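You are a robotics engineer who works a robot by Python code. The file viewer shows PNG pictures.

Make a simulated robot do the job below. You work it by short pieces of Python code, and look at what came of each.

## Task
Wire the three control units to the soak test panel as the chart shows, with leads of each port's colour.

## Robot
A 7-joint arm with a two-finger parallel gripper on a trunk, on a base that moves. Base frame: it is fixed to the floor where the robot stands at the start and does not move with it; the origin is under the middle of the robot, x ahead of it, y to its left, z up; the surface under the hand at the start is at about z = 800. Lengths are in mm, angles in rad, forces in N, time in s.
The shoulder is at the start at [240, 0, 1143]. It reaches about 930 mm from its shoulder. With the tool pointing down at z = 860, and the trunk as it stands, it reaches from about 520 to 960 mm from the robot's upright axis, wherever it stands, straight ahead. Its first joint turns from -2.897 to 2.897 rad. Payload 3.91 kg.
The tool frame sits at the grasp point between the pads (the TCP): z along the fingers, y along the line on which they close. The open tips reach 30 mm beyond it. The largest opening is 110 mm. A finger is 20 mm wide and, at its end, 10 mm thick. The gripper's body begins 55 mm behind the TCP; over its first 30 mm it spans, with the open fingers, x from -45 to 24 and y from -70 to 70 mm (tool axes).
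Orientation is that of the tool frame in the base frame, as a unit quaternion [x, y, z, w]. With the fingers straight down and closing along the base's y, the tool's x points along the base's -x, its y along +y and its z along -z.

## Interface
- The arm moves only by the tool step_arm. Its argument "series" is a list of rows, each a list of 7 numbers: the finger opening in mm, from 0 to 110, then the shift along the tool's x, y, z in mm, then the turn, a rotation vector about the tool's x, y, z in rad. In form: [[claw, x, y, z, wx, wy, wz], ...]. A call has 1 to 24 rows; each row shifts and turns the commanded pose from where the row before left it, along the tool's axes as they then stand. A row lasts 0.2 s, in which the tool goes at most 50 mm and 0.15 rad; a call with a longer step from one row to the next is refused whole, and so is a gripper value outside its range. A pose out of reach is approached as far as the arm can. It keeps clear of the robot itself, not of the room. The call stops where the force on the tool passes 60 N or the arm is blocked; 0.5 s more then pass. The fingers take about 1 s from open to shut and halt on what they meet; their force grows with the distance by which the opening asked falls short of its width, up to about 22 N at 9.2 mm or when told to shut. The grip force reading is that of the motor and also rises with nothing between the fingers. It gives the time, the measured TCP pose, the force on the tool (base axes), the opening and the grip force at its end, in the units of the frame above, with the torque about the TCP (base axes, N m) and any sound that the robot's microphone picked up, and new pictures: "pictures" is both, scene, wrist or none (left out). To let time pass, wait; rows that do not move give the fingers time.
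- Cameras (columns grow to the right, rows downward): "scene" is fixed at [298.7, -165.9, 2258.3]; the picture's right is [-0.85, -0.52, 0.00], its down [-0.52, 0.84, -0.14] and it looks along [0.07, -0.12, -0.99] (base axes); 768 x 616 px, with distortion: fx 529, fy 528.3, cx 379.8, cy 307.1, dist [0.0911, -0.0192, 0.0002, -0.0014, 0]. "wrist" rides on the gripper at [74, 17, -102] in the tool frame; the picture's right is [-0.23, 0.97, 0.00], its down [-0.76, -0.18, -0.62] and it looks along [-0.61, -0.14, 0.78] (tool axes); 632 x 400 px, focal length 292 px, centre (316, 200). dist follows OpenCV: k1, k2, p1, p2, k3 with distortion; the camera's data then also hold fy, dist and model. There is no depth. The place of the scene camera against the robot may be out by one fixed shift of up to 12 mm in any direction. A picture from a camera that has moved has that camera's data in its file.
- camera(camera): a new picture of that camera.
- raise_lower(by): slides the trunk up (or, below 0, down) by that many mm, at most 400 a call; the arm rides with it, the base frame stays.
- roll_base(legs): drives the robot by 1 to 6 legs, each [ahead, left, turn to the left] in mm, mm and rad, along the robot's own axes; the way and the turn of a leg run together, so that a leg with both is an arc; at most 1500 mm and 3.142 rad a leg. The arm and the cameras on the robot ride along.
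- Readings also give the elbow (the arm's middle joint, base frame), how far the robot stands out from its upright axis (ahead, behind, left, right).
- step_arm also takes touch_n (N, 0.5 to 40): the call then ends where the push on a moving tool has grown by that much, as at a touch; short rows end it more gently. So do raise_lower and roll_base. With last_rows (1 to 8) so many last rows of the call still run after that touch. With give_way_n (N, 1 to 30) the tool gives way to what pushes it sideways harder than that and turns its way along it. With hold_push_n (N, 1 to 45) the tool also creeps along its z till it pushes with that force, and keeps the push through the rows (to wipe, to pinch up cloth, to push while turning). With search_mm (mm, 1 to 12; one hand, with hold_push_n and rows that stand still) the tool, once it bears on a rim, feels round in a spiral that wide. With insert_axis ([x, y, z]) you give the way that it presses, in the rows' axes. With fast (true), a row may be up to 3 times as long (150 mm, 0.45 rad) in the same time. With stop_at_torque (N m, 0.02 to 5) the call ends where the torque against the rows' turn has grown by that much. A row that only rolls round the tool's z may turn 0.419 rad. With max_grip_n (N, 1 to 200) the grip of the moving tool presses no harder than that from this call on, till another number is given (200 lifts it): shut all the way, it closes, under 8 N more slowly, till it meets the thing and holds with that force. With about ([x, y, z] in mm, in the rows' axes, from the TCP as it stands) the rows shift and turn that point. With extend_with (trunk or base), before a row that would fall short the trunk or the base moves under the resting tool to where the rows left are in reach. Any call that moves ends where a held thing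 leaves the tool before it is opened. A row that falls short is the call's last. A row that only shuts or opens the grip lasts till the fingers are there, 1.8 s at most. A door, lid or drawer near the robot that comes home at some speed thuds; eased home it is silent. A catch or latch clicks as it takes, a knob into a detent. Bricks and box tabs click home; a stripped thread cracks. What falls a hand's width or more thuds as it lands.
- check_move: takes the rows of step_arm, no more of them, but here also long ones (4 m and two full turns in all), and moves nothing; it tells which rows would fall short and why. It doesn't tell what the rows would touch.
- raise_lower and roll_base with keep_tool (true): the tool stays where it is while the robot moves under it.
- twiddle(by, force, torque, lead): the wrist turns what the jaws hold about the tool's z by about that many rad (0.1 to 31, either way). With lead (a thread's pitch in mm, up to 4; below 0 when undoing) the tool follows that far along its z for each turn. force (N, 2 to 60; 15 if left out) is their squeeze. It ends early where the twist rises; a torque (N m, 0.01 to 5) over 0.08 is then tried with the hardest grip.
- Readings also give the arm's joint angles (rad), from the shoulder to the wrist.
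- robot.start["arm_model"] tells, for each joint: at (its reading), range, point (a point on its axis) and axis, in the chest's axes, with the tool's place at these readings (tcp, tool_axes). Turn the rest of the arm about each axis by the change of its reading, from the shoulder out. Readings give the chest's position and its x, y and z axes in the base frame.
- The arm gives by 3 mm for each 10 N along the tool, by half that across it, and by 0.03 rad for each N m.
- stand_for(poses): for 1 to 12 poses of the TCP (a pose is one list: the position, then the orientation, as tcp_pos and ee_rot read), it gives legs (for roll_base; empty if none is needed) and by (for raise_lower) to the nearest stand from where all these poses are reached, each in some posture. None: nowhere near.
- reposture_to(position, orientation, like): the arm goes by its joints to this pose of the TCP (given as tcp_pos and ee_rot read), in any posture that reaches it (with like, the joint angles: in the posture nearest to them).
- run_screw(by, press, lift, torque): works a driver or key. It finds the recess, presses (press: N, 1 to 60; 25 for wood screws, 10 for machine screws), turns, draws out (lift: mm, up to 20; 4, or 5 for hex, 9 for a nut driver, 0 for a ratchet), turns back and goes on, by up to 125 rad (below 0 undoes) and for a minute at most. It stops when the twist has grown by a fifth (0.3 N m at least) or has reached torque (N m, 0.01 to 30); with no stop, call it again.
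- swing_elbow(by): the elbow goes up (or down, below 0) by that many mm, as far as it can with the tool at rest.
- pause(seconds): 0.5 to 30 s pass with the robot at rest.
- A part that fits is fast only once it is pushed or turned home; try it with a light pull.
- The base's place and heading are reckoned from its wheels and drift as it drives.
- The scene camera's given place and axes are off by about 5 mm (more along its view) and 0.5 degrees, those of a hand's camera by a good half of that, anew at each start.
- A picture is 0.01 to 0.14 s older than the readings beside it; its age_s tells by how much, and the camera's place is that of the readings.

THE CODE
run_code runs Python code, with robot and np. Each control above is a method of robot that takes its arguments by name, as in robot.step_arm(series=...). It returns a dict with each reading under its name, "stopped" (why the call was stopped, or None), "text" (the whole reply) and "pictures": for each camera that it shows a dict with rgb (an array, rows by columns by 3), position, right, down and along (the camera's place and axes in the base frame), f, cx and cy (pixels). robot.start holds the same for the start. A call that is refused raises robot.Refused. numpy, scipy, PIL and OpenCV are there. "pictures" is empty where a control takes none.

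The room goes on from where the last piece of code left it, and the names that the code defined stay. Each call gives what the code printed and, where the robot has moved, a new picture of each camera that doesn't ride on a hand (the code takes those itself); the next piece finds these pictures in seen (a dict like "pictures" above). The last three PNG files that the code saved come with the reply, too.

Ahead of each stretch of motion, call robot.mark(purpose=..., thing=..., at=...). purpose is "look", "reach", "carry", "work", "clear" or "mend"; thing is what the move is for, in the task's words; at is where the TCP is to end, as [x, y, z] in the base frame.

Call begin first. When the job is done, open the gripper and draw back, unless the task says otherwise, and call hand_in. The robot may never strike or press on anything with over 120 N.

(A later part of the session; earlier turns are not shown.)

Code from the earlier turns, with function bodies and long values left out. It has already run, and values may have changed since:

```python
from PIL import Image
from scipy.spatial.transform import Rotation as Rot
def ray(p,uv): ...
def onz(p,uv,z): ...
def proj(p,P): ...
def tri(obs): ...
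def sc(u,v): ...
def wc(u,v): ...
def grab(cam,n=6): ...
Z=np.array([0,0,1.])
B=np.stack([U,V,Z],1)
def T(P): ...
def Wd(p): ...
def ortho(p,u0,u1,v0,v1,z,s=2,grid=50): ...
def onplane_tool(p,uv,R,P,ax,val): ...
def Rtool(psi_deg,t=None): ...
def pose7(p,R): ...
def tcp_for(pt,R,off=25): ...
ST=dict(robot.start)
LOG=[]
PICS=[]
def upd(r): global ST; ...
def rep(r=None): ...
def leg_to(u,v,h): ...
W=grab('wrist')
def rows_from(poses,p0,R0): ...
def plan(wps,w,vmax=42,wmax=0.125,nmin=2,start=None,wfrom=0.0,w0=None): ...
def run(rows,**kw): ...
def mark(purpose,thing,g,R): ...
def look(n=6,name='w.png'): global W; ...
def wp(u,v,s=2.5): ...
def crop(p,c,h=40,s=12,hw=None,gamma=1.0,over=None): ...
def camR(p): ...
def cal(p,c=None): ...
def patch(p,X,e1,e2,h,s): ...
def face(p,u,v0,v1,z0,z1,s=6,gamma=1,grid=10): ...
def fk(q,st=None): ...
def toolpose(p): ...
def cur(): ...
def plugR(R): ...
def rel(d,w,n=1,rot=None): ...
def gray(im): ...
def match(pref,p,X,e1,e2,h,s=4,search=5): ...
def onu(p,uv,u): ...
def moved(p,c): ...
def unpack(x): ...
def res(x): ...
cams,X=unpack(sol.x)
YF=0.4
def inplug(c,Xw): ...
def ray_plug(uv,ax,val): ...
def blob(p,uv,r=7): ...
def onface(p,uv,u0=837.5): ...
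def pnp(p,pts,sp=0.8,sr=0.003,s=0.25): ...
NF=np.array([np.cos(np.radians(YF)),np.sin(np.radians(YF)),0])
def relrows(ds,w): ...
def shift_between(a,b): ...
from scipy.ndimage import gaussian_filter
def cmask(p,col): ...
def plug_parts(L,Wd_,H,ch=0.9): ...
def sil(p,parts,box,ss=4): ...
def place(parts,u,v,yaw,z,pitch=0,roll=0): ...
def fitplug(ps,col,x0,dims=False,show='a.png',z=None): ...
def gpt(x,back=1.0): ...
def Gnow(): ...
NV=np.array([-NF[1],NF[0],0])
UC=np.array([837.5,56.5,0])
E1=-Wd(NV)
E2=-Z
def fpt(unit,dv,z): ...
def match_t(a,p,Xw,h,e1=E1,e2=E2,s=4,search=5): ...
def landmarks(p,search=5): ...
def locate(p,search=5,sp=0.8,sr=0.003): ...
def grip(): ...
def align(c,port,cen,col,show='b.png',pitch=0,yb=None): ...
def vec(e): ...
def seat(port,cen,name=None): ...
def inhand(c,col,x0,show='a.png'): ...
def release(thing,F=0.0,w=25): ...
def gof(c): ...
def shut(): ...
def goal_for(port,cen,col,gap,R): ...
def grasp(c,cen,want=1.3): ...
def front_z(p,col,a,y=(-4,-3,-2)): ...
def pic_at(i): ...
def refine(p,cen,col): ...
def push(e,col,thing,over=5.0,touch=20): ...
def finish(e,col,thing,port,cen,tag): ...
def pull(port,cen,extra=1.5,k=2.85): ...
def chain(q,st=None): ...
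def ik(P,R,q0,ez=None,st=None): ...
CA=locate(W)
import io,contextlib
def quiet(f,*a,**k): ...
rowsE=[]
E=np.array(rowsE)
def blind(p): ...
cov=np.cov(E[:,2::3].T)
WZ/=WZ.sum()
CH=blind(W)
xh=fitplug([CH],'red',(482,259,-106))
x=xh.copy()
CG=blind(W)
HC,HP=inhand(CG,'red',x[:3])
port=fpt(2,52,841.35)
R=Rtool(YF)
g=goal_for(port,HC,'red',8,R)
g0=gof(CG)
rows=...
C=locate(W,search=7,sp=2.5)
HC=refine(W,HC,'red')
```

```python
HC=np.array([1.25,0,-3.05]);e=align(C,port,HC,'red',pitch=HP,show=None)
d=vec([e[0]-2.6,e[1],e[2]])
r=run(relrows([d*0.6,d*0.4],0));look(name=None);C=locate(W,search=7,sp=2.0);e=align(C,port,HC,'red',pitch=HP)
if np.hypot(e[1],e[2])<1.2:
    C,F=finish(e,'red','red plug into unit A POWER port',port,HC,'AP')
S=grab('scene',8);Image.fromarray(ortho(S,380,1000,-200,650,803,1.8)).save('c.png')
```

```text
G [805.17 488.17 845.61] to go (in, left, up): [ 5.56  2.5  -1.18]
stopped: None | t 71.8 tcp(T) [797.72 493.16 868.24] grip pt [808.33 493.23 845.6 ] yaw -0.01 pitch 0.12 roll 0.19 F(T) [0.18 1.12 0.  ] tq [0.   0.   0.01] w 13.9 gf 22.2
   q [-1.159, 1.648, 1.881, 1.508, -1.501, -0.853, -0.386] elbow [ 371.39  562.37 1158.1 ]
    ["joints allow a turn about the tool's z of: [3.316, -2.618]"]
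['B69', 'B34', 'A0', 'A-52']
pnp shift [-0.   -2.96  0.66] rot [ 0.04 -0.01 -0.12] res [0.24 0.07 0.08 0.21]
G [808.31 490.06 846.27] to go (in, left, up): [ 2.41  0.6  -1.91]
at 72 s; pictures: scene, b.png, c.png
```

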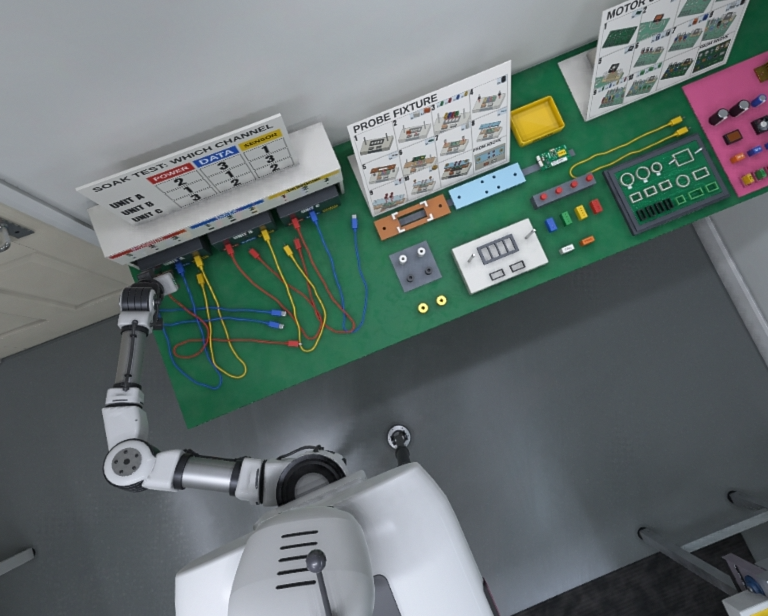

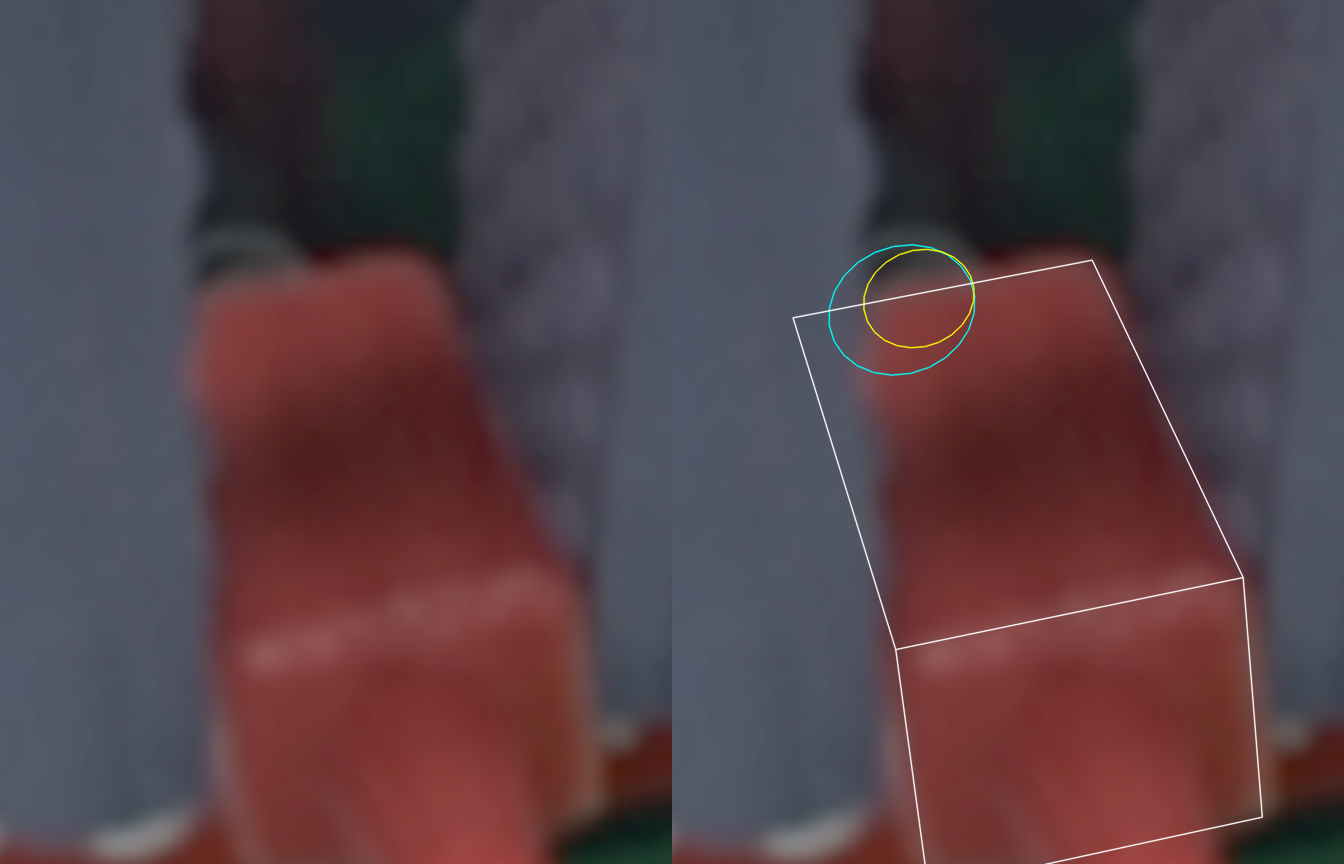

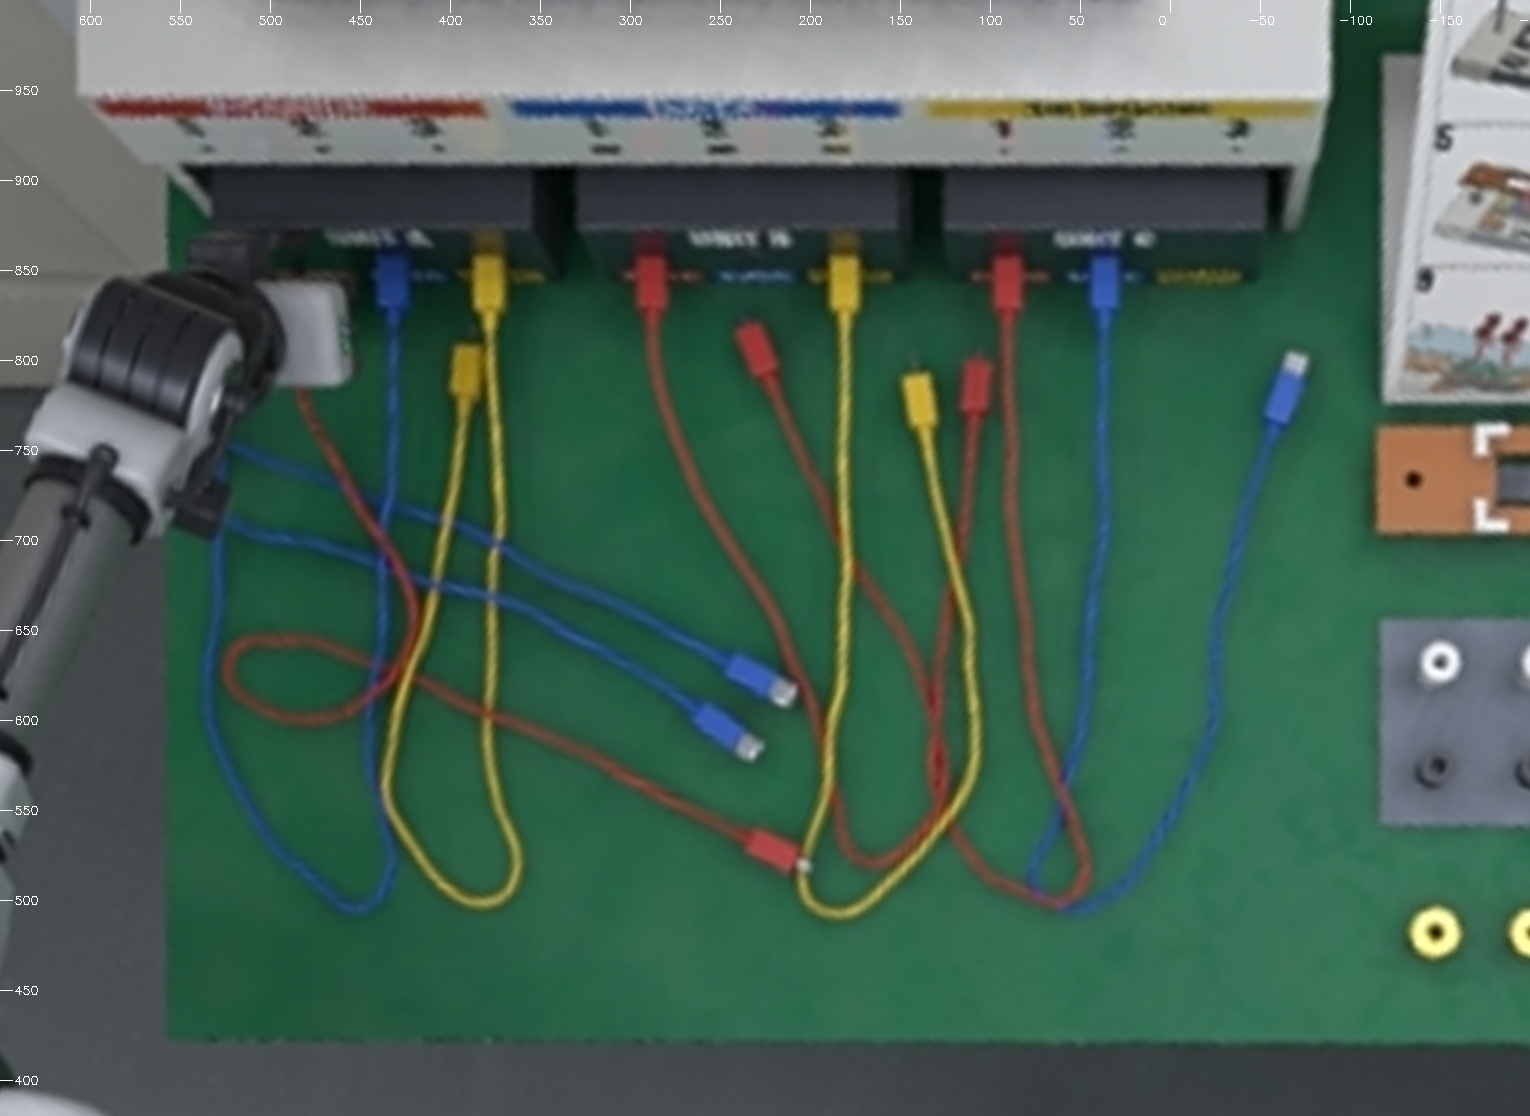

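```python
d=vec([0.8,e[1],e[2]+0.1])
r=run(relrows([d],0));look(name=None);C=locate(W,search=7,sp=2.0);e=align(C,port,HC,'red',pitch=HP)
if np.hypot(e[1],e[2])<1.0:
    C,F=finish(e,'red','red plug into unit A POWER port',port,HC,'AP')
```

```text
stopped: None | t 72.4 tcp(T) [799.05 492.67 866.23] grip pt [809.67 492.65 843.6 ] yaw -0.19 pitch 0.14 roll 0.06 F(T) [-1.08 -2.26  0.8 ] tq [ 0.   -0.02  0.  ] w 13.9 gf 22.3
   q [-1.155, 1.642, 1.881, 1.499, -1.501, -0.852, -0.379] elbow [ 371.14  563.05 1157.6 ]
    ["joints allow a turn about the tool's z of: [3.316, -2.618]"]
['B69', 'B34', 'A18', 'A0', 'A-52']
pnp shift [ 0.5  -1.79  1.03] rot [ 0.1  -0.02 -0.12] res [0.25 0.08 0.04 0.08 0.2 ]
G [810.13 490.8  844.68] to go (in, left, up): [ 0.57 -0.04 -0.34]
stopped: None | t 74.4 tcp(T) [809.9  493.81 868.19] grip pt [820.3  493.77 845.46] yaw -0.01 pitch -0.42 roll -0.10 F(T) [-15.09  -1.67   4.7 ] tq [-0.07  0.18 -0.05] w 13.9 gf 22.1
   q [-1.121, 1.646, 1.887, 1.449, -1.539, -0.859, -0.351] elbow [ 383.31  554.09 1158.7 ]
    ["joints allow a turn about the tool's z of: [3.316, -2.618]", 'heard: snap']
stopped: None | t 75.0 tcp(T) [809.53 493.17 865.82] grip pt [820.22 493.24 843.22] yaw -0.01 pitch 0.31 roll 0.20 F(T) [ 1.12 -0.18  2.6 ] tq [-0.01 -0.13 -0.01] w 13.9 gf 21.8
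   q [-1.131, 1.648, 1.888, 1.466, -1.52, -0.846, -0.368] elbow [ 380.48  555.62 1156.9 ]
    ["joints allow a turn about the tool's z of: [3.316, -2.618]"]
['B69', 'A69', 'A18', 'A0', 'A-52']
pnp shift [-0.   -1.8   0.55] rot [-0.15 -0.07 -0.38] res [0.16 0.09 0.06 0.05 0.2 ]
port in plug frame [14.25  0.58 -2.71]  body-to-face gap 0.00
pull force 1.1
at 75 s; pictures: scene, b.png, w.png
```

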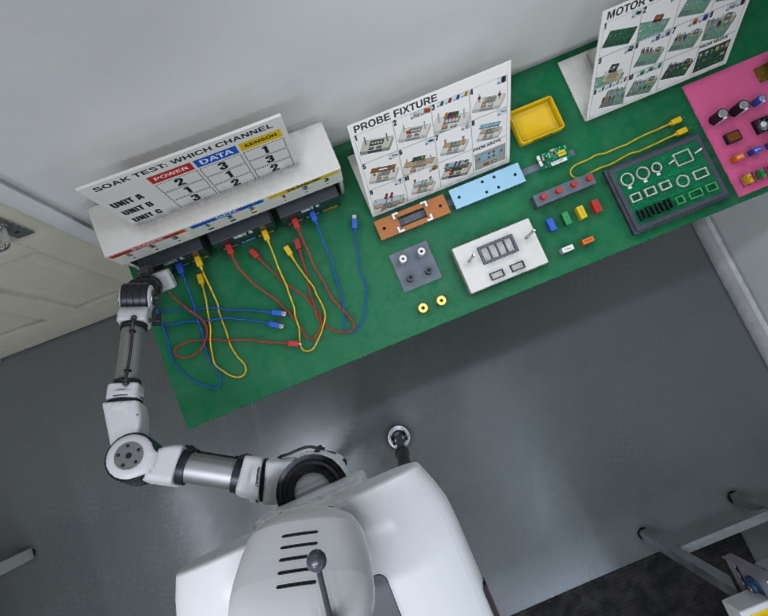

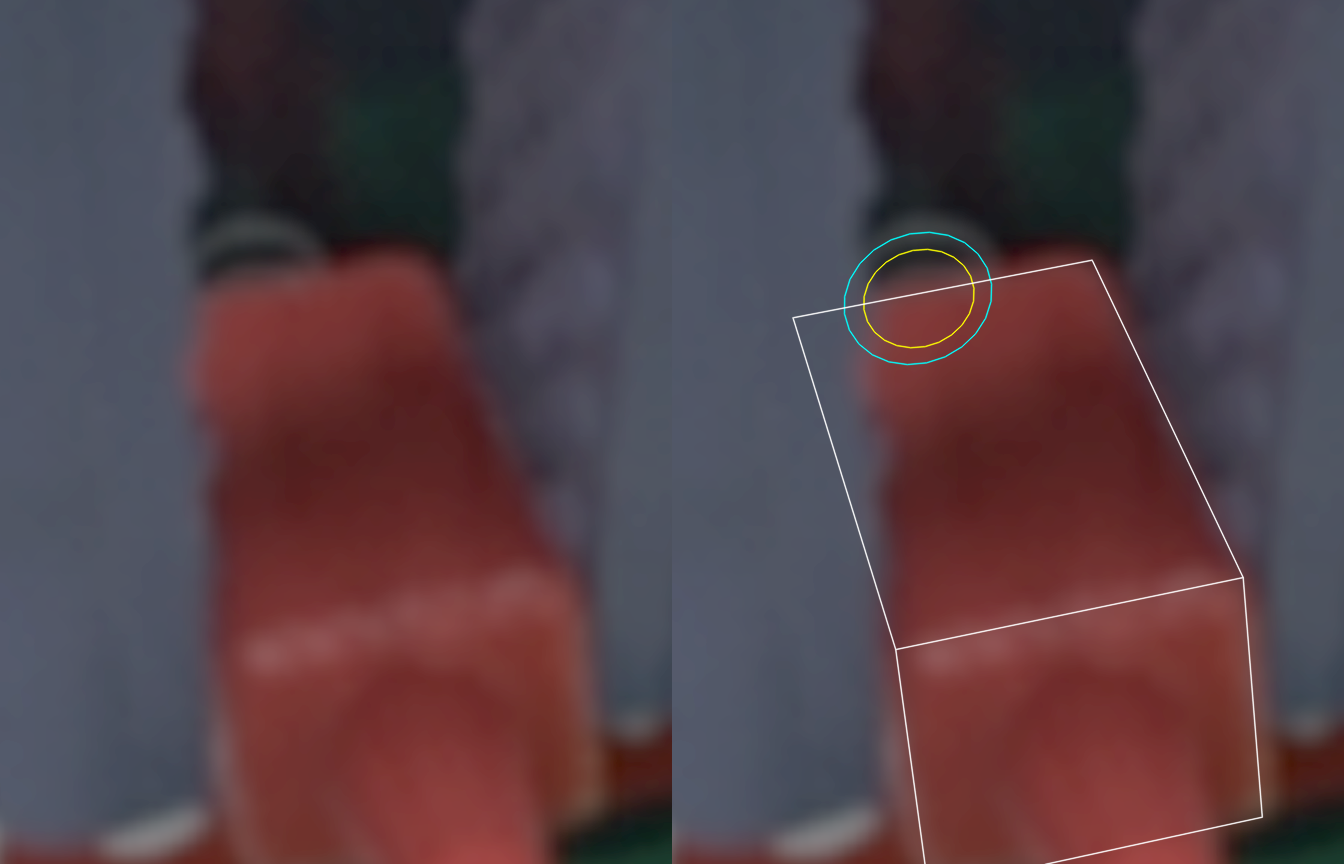

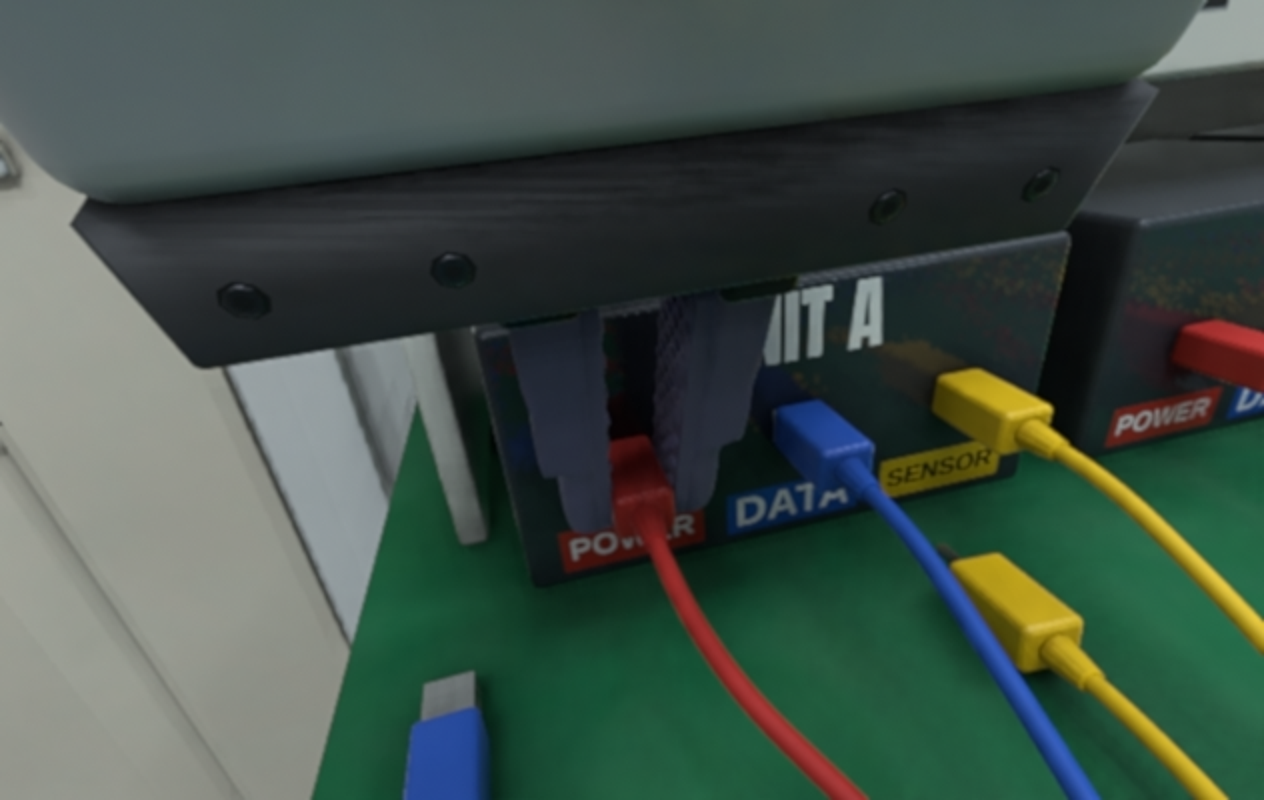

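```python
run(relrows([-NF*1.4],0));C=seat(port,HC);F=T(ST['ft_force'])@NF;print('pull',F)
C=release('red plug in unit A POWER port',F)
g0=gof(C);Ra=Rtool(-6);ga=(715,255,972)
mark('reach','third yellow lead, far right on the bench',(691,-1000,810),Rtool(-90))
r=run(plan([(g0+[-12,0,24],Rtool(YF)),((770,440,925),Rtool(-1)),(ga,Ra)],25,vmax=42,start=toolpose(C)));look(8);CB=locate(W,search=7,sp=2)
Image.fromarray(np.vstack([face(CB,866,-70,560,880,990,3,1,20),face(CA,866,-70,560,880,990,3,1,20),face(cams[0],866,-70,560,880,990,3,1,20)])).save('a.png')
```

```text
stopped: None | t 75.4 tcp(T) [809.   492.15 866.42] grip pt [819.78 492.18 843.86] yaw 0.03 pitch 0.55 roll 0.06 F(T) [ 5.81 -0.36  3.1 ] tq [-0.01 -0.24  0.02] w 13.9 gf 22.2
   q [-1.134, 1.648, 1.888, 1.471, -1.515, -0.84, -0.374] elbow [ 375.7   559.32 1158.8 ]
    ["joints allow a turn about the tool's z of: [3.316, -2.618]"]
['B69', 'B34', 'A69', 'A18', 'A0', 'A-52']
pnp shift [ 0.33 -1.23  0.12] rot [ 0.04 -0.02 -0.3 ] res [0.3  0.13 0.08 0.05 0.05 0.21]
port in plug frame [14.4   0.6  -2.81]  body-to-face gap 0.15
pull 5.8122905593497585
['A18', 'A0', 'A-52']
pnp shift [-0.57 -2.21  0.16] rot [-0.07 -0.   -0.19] res [0.05 0.08 0.04]
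stopped: None | t 78.8 tcp(T) [704.66 256.96 994.53] grip pt [715.27 255.89 971.92] yaw -5.91 pitch 0.25 roll 0.08 F(T) [-0.07 -0.42 -0.1 ] tq [0.02 0.   0.  ] w 25.0 gf 0.1
   q [-1.1, 1.85, 1.62, 2.11, -1.419, -1.119, -0.979] elbow [ 385.08  539.56 1237.4 ]
    ["joints allow a turn about the tool's z of: [4.014, -2.094]"]
['B34', 'B18', 'B0', 'B-17', 'B0p', 'A0', 'A-17', 'A-68']
pnp shift [ 0.11 -1.04 -0.49] rot [ 0.02  0.01 -0.13] res [0.12 0.12 0.04 0.08 0.05 0.1  0.03 0.28]
at 79 s; pictures: scene, w.png, a.png
```

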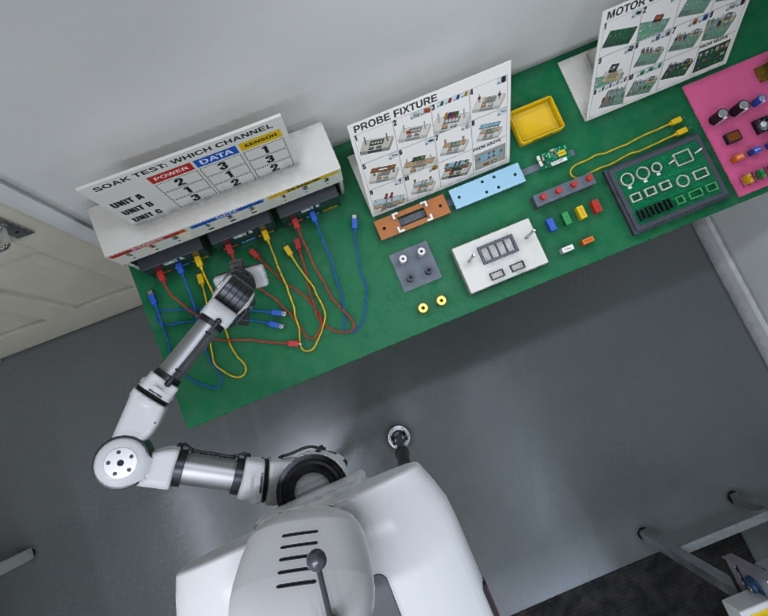

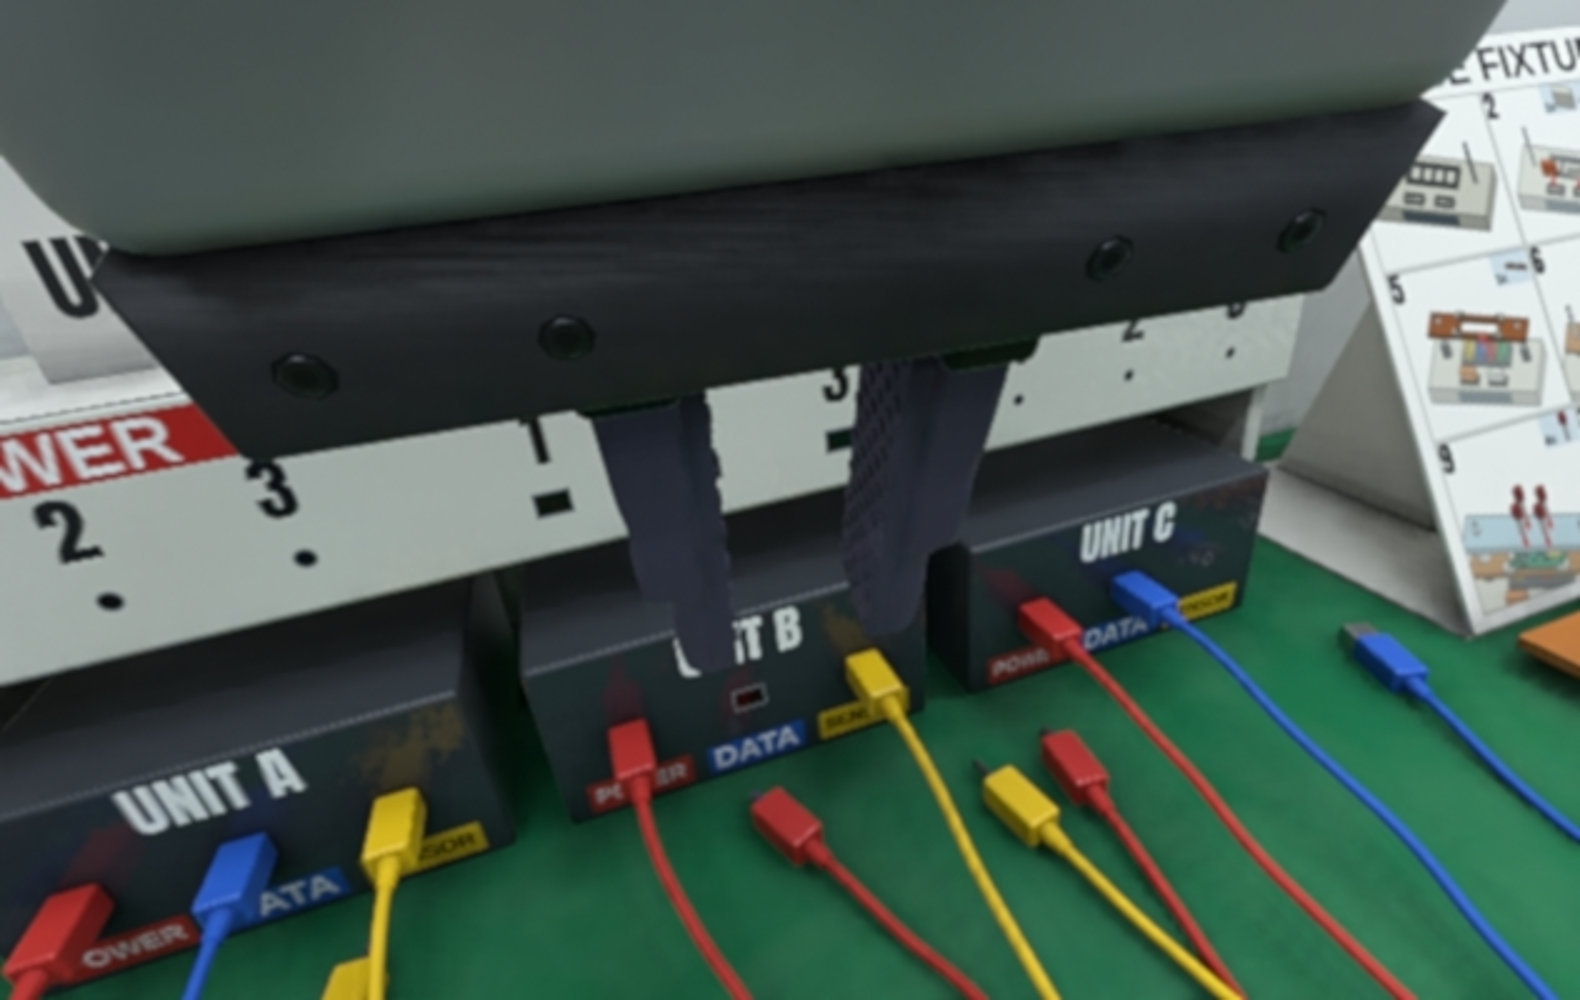

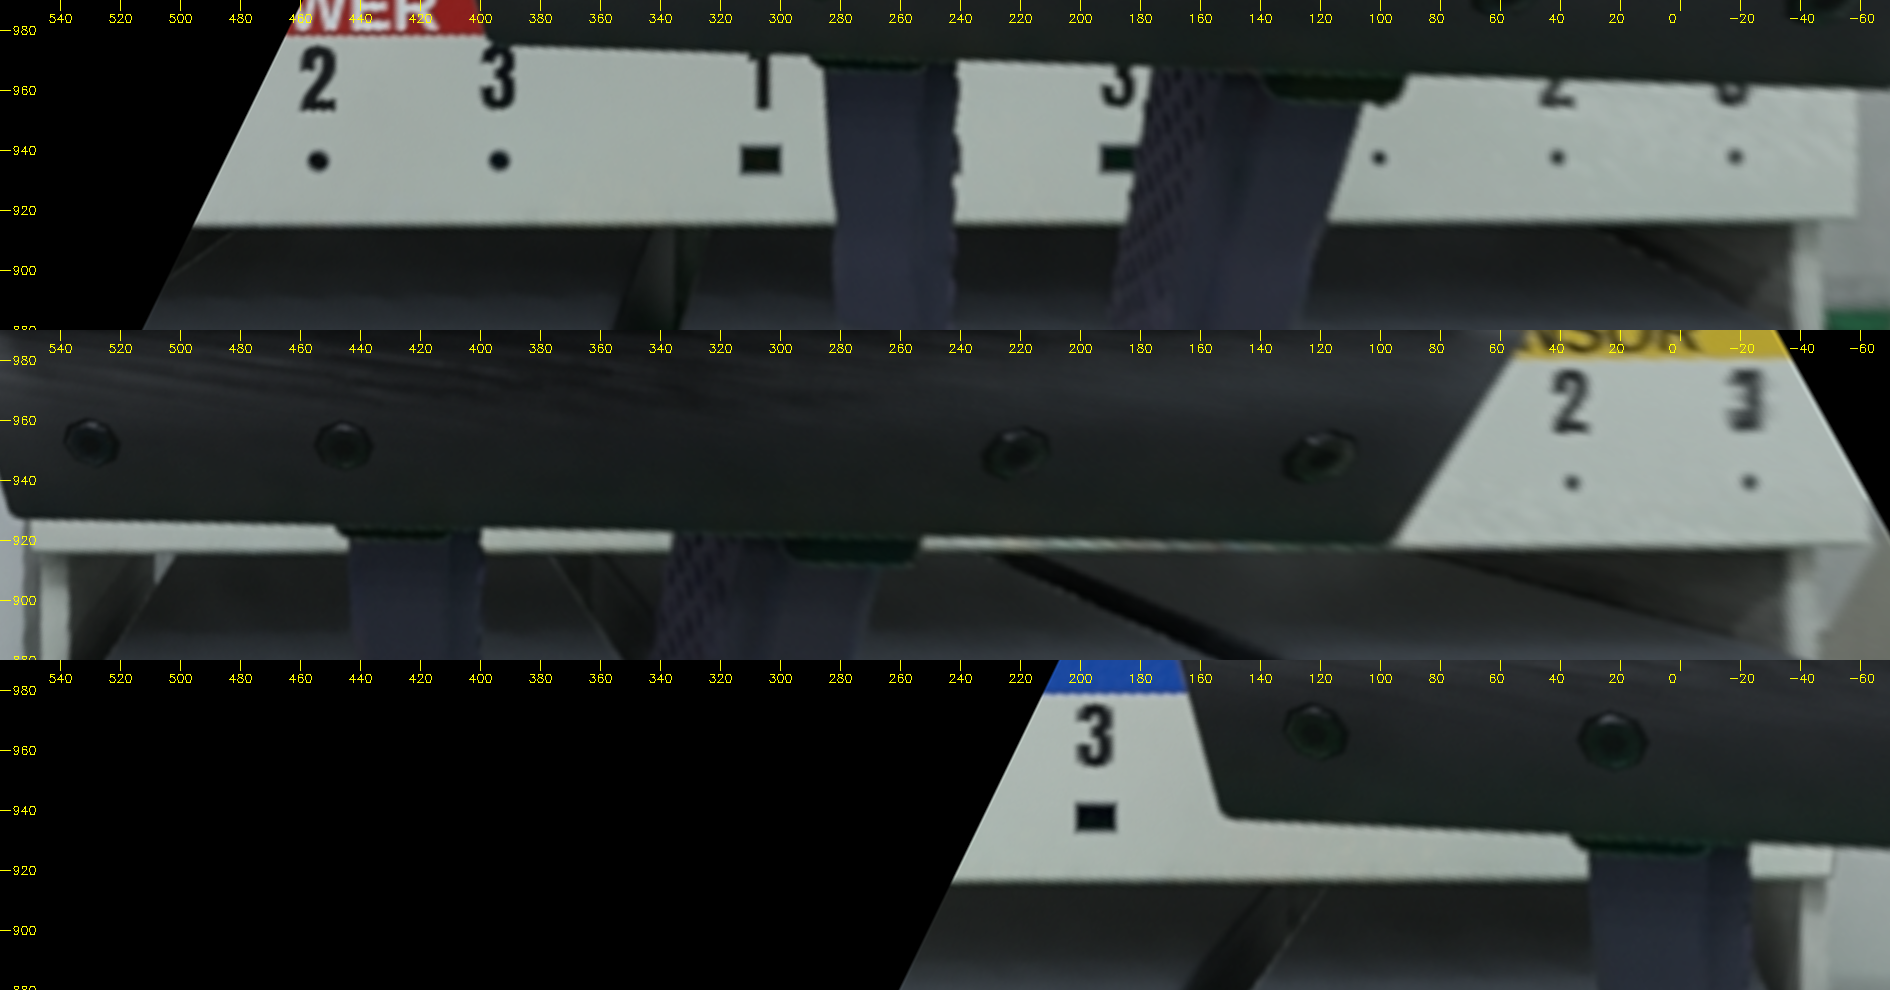

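```python
def darkblob(p,Xw,h=9,s=6):
    a=gray(patch(p,Xw,E1,E2,h,s));m=np.clip((np.percentile(a,80)-a)/(np.percentile(a,80)-a.min())-0.3,0,0.5)
    ax=np.arange(a.shape[0])/s-h;cx=(m.sum(0)*ax).sum()/m.sum();cy=(m.sum(1)*ax).sum()/m.sum()
    return proj(p,Xw+E1*cx+E2*cy)[0]
def at866(v,z): return Wd((866,v,z))
o={'S2':[(CB,darkblob(CB,at866(41,937.5))),(CA,darkblob(CA,at866(36,939)))],'S3':[(CB,darkblob(CB,at866(-18.5,938))),(CA,darkblob(CA,at866(-23,939)))]}
for k,v in o.items():
    Xw,er=tri(v);print(k,T(Xw),er,'behind unit face',(T(Xw)-UC)@NF)
d3=darkblob(cams[0],at866(195,937.5),12)
for off in (18,20,22,24,26):
    u0=837.5+off
    L={n:T(onface(CB,darkblob(CB,at866(v,z),h),u0)) for n,v,z,h in [('P2',454,936.5,9),('P3',393.5,936.5,9),('D1',306.5,937,12),('S1',100.5,937.5,8),('S2',41,937.5,8),('S3',-18.5,938,8)]}
    print(off,{k:np.round(v[1:],1).tolist() for k,v in L.items()},'D3',T(onface(cams[0],d3,u0))[1:],'S2 from CA',T(onface(CA,o['S2'][1][1],u0))[1:])
```

```text
S2 [857.5   48.67 941.39] [0.04919001236834714, 0.04803270793382046] behind unit face 19.94375135926465
S3 [857.72  -8.98 941.48] [0.05525507781024573, 0.05431084998815123] behind unit face 19.760234738144703
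18 {'P2': [445.8, 942.3], 'P3': [388.6, 942.2], 'D1': [305.6, 942.2], 'S1': [107.9, 942.3], 'S2': [50.4, 942.2], 'S3': [-7.0, 942.2]} D3 [189.1  941.11] S2 from CA [ 51.67 941.96]
20 {'P2': [447.1, 941.4], 'P3': [389.4, 941.4], 'D1': [305.8, 941.3], 'S1': [106.5, 941.4], 'S2': [48.6, 941.3], 'S3': [-9.3, 941.3]} D3 [190.1  940.51] S2 from CA [ 48.65 941.42]
22 {'P2': [448.3, 940.5], 'P3': [390.2, 940.5], 'D1': [305.9, 940.5], 'S1': [105.2, 940.5], 'S2': [46.8, 940.4], 'S3': [-11.6, 940.4]} D3 [191.11 939.91] S2 from CA [ 45.63 940.88]
24 {'P2': [449.5, 939.6], 'P3': [391.0, 939.6], 'D1': [306.1, 939.6], 'S1': [103.8, 939.6], 'S2': [44.9, 939.5], 'S3': [-13.8, 939.6]} D3 [192.12 939.32] S2 from CA [ 42.61 940.35]
26 {'P2': [450.8, 938.7], 'P3': [391.8, 938.7], 'D1': [306.2, 938.7], 'S1': [102.4, 938.8], 'S2': [43.1, 938.7], 'S3': [-16.1, 938.7]} D3 [193.13 938.72] S2 from CA [ 39.59 939.81]
at 79 s; pictures: none, as the robot has not moved
```

```python
def upt(dv,z=941.4): return Wd(UC+NF*20+NV*(191.3+dv)+[0,0,z])
UP_={}
for gname,gv in (('P',199.25),('D',0),('S',-199.25)):
    for k,dv in ((1,57.85),(2,0),(3,-57.85)): UP_[gname+str(k)]=gv+dv
def synth(kind,h,s=4):
    a=np.arange(int(2*h*s)+1)/s-h;A,Bq=np.meshgrid(a,a)
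    m={'P':np.hypot(A,Bq)<3.2,'S':np.hypot(A,Bq)<2.2,'D':(abs(A)<6.5)&(abs(Bq)<4.6)}[kind]
    im=gaussian_filter(np.where(m,20.,170.),2.0);return np.repeat(im[...,None],3,2).astype(np.float32)
dig={2:patch(CB,upt(UP_['P2'],967),E1,E2,11,4).astype(np.float32),3:patch(cams[0],upt(UP_['D3'],967),E1,E2,11,4).astype(np.float32)}
PTEMPL=[]
for k,dv in UP_.items():
    h={'P':6,'S':5,'D':9}[k[0]];PTEMPL.append((k,upt(dv),h,synth(k[0],h),0.93))
    if k[1]=='2': PTEMPL.append((k+'n',upt(dv,967),11,dig[2],0.95))
c=locate(CB)
print({k:T(upt(dv)).round(1).tolist() for k,dv in UP_.items()})
Rb=Rtool(-90);gb=(672,-150,950)
mark('reach','third yellow lead, far right on the bench',(691,-1000,810),Rb)
rows=plan([((690,40,975),Rtool(-50)),(gb,Rb)],25,vmax=45,wmax=0.135);print(len(rows),robot.check_move(series=rows)['text'])
r=run(rows)
x_,y_,h_=ST['robot x, y, heading'];print(T([x_,y_,0]))
leg=leg_to(T([x_,y_,0])[0],T([x_,y_,0])[1]-790,h_);print(leg)
r=upd(robot.roll_base(legs=[leg]));rep(r);print(ST['robot x, y, heading']);look()
```

```text
['B18', 'B0', 'B-17', 'B0p', 'A0', 'A-17', 'A-68', 'P2', 'P3', 'D1', 'S1', 'S2', 'S3']
pnp shift [-0.   -0.02  0.04] rot [-0.   -0.    0.01] res [0.14 0.07 0.04 0.09 0.15 0.03 0.25 0.11 0.1  0.02 0.01 0.02 0.03]
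{'P1': [854.4, 505.0, 941.4], 'P2': [854.8, 447.2, 941.4], 'P3': [855.2, 389.3, 941.4], 'D1': [855.8, 305.8, 941.4], 'D2': [856.2, 247.9, 941.4], 'D3': [856.6, 190.1, 941.4], 'S1': [857.2, 106.5, 941.4], 'S2': [857.6, 48.7, 941.4], 'S3': [858.0, -9.2, 941.4]}
13 every row is in reach
stopped: None | t 81.9 tcp(T) [ 669.61 -139.82  970.64] grip pt [ 669.58 -150.25  947.92] yaw -89.78 pitch -0.35 roll -0.18 F(T) [0.18 0.26 0.  ] tq [-0.03 -0.01  0.04] w 25.0 gf 0.0
   q [-0.215, 1.613, 1.578, 1.588, -1.714, -1.145, 0.236] elbow [ 560.06  291.06 1156.4 ]
    ["joints allow a turn about the tool's z of: [2.618, -3.316]"]
[-37.14 240.45   0.  ]
[-14.219232132439515, -789.8720234554228, 0.0]
stopped: None | t 88.5 tcp(T) [ 657.67 -928.66  970.43] grip pt [ 657.47 -939.07  947.7 ] yaw -90.77 pitch -0.40 roll -0.16 F(T) [1.13 0.32 0.1 ] tq [ 0.02 -0.01  0.01] w 25.0 gf 0.0
   q [-0.215, 1.614, 1.578, 1.59, -1.712, -1.143, 0.234] elbow [ 554.88 -494.5  1158.4 ]
[-351.6, -409.6, -0.622]
at 88 s; pictures: scene, w.png
```

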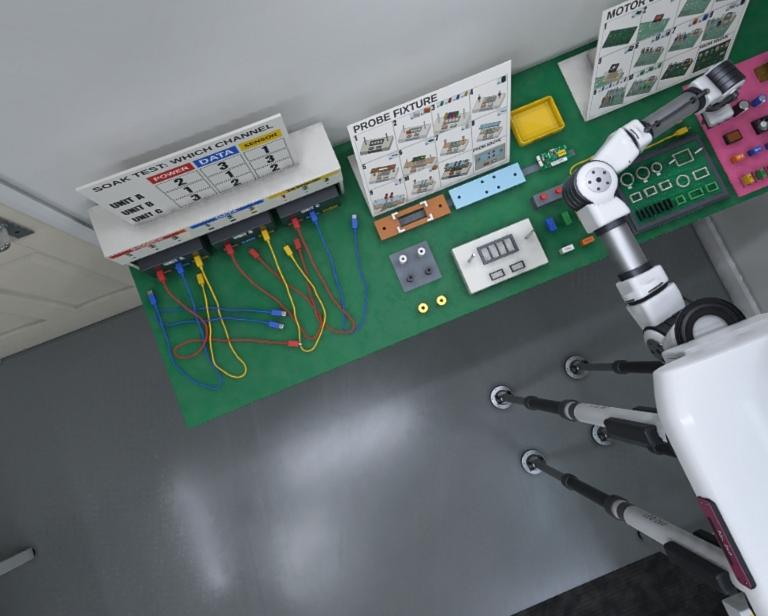

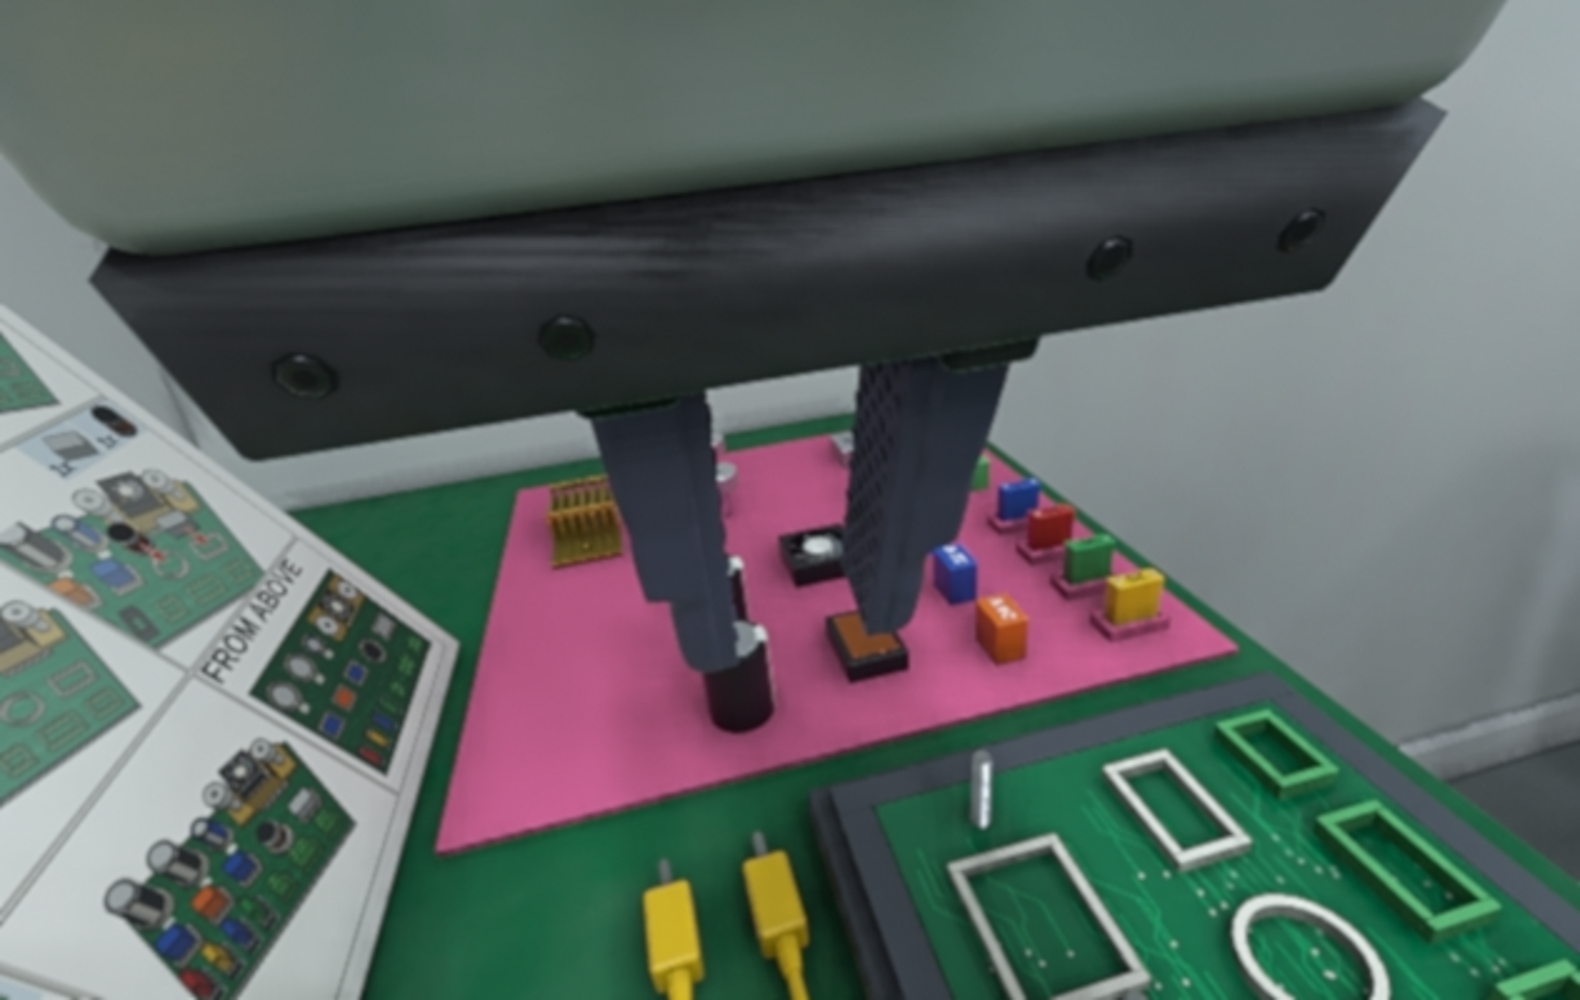

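```python
CH=blind(W)
p0=T(onz(CH,wp(672,925),810));print(p0)
xh=fitplug([CH],'yellow',(p0[0],p0[1],-90),show='b.png')
print('tray edge',T(onz(CH,wp(810,795),800)),T(onz(CH,wp(865,990),800)),'chart foot',T(onz(CH,wp(460,645),800)),T(onz(CH,wp(360,995),800)))
x=xh.copy();g=gpt(x,1.3);R=Rtool(x[2]);print(g)
mark('reach','third yellow lead',g,R)
r=run(plan([(g+[-1,3,36],R),(g+[0,0,14],R),(g+[0,0,0.6],R)],25,vmax=32,start=toolpose(CH)));look()
CG=blind(W);HC,HP=inhand(CG,'yellow',x[:3])
```

```text
G readings [[ 657.47 -939.07  948.26]
 [ 658.8  -937.12  948.1 ]
 [ 659.83 -936.59  948.17]]
[ 702.52 -971.35  810.  ]
yellow [ 703.05 -971.27  -89.77]
tray edge [  646.41 -1015.68   800.  ] [ 648.11 -941.42  800.  ] chart foot [  803.49 -1167.48   800.  ] [ 803.19 -983.21  800.  ]
[ 703.05 -969.97  809.8 ]
stopped: None | t 90.2 tcp(T) [ 701.93 -958.76  829.75] grip pt [ 701.92 -969.26  807.06] yaw -90.03 pitch -0.17 roll -0.01 F(T) [ 0.56 -0.09 -1.2 ] tq [-0.06  0.01  0.03] w 25.0 gf 0.2
   q [-0.07, 1.405, 1.686, 1.283, -1.609, -1.011, 0.4] elbow [ 553.52 -547.35 1076.5 ]
    ["joints allow a turn about the tool's z of: [2.618, -3.316]"]
G readings [[ 701.92 -969.26  807.62]
 [ 703.58 -967.6   809.41]
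 [ 703.18 -967.67  809.  ]]
yellow [ 702.46 -970.74  -88.41]
G [ 701.92 -969.26  808.65] in hand centre [ 1.89  0.55 -2.7 ] yaw 1.61 pitch 0.17
at 90 s; pictures: scene, b.png, w.png, a.png
```

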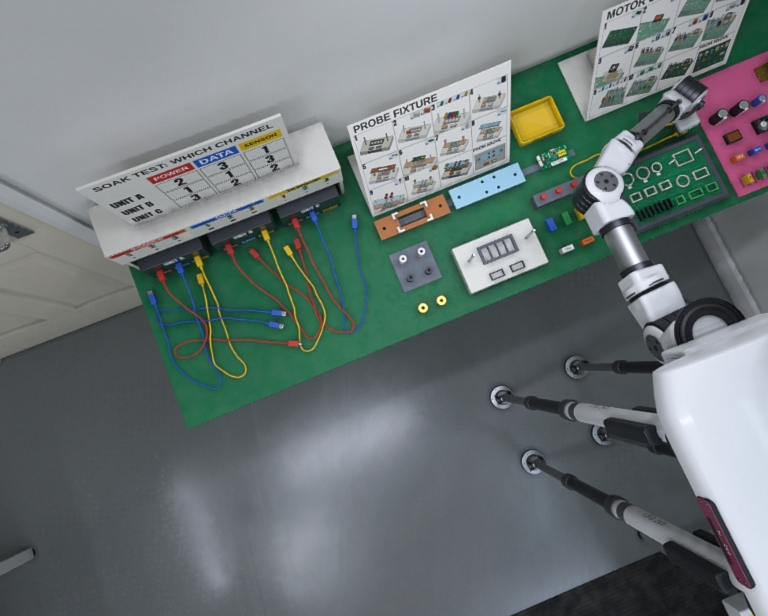

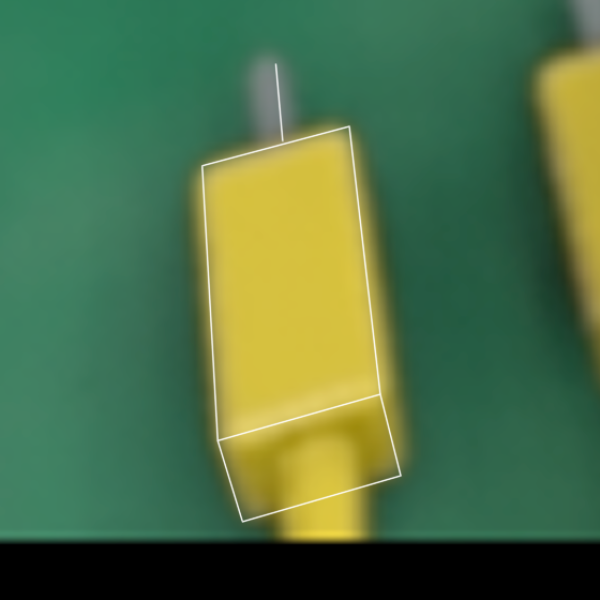

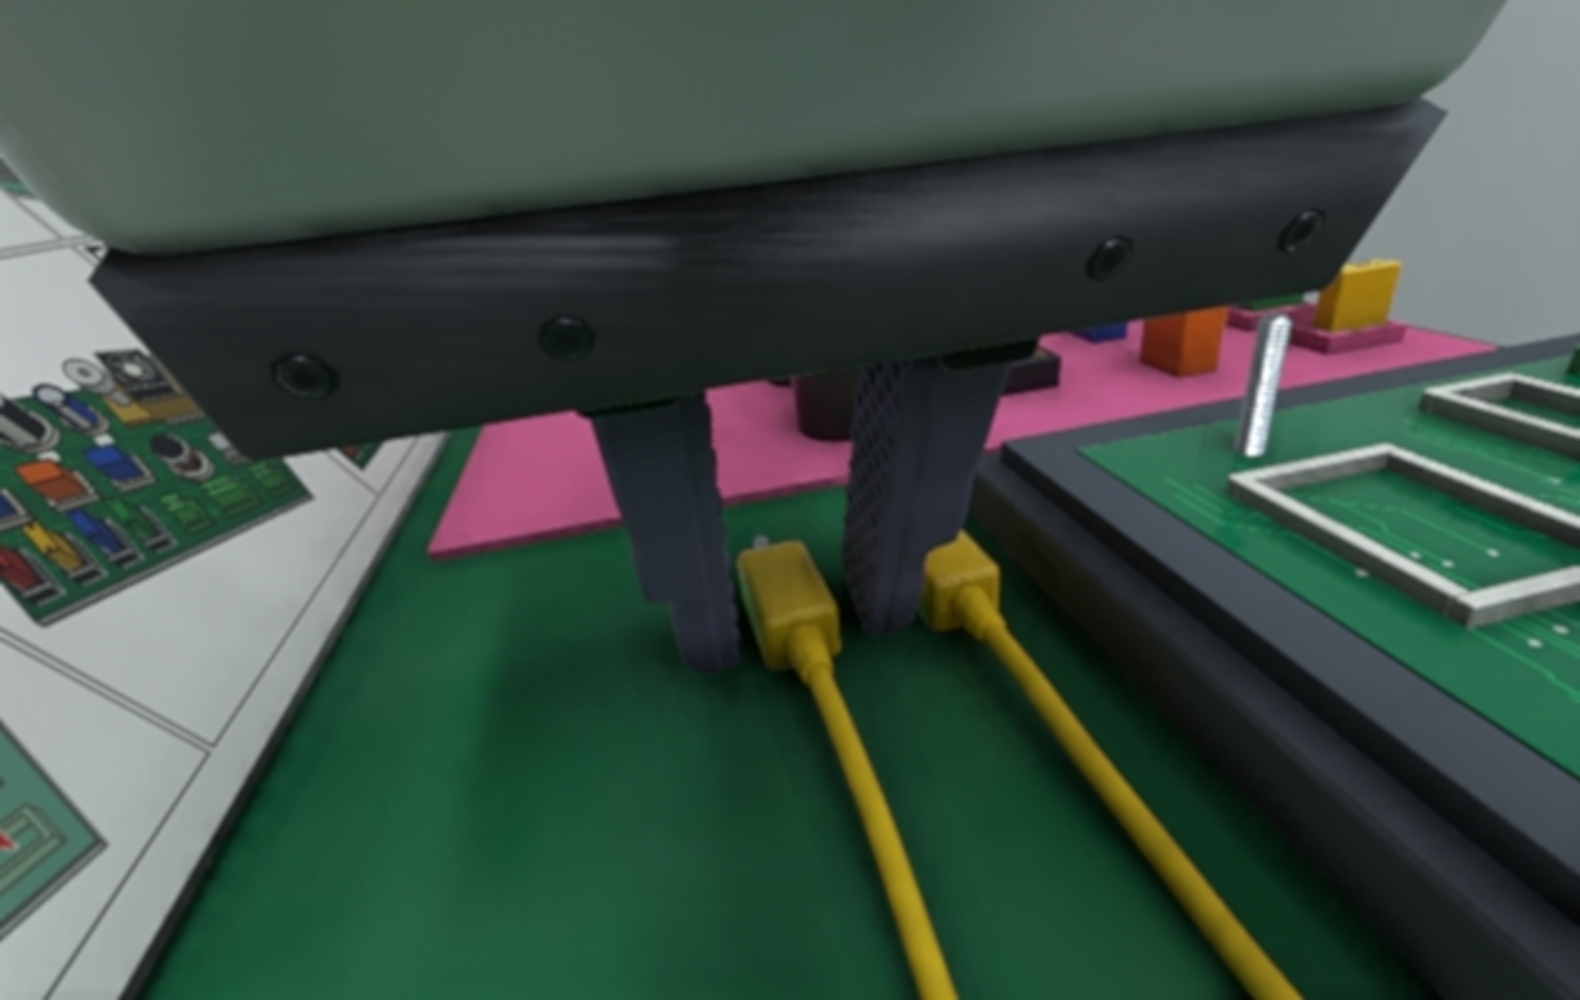

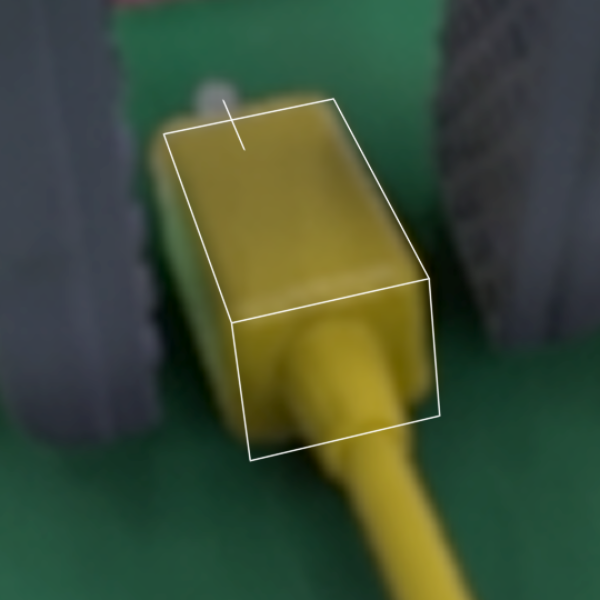

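```python
def Rt(ps,t): return Rtool(ps,np.radians(t))
wps=[((702,-958,900),Rt(-90,28)),((700,-920,1100),Rt(-80,45)),((700,-930,1330),Rt(-60,68)),((705,-962,1500),Rt(-45,80))]
rows=plan(wps+[((708,-968,1610),Rt(-42,85))],0,vmax=38,wmax=0.12,start=toolpose(CG));print(len(rows))
a=np.array(rows);print(np.linalg.norm(a[:,1:4],axis=1).round(0))
chk=robot.check_move(series=rows[:24]);print(chk['text'])
```

```text
24
[13. 31. 36. 36. 37. 37. 36. 36. 35. 35. 35. 36. 35. 35. 35. 35. 36. 36. 36. 36. 36. 36. 24.  8.]
every row is in reach
at 90 s; pictures: scene
```

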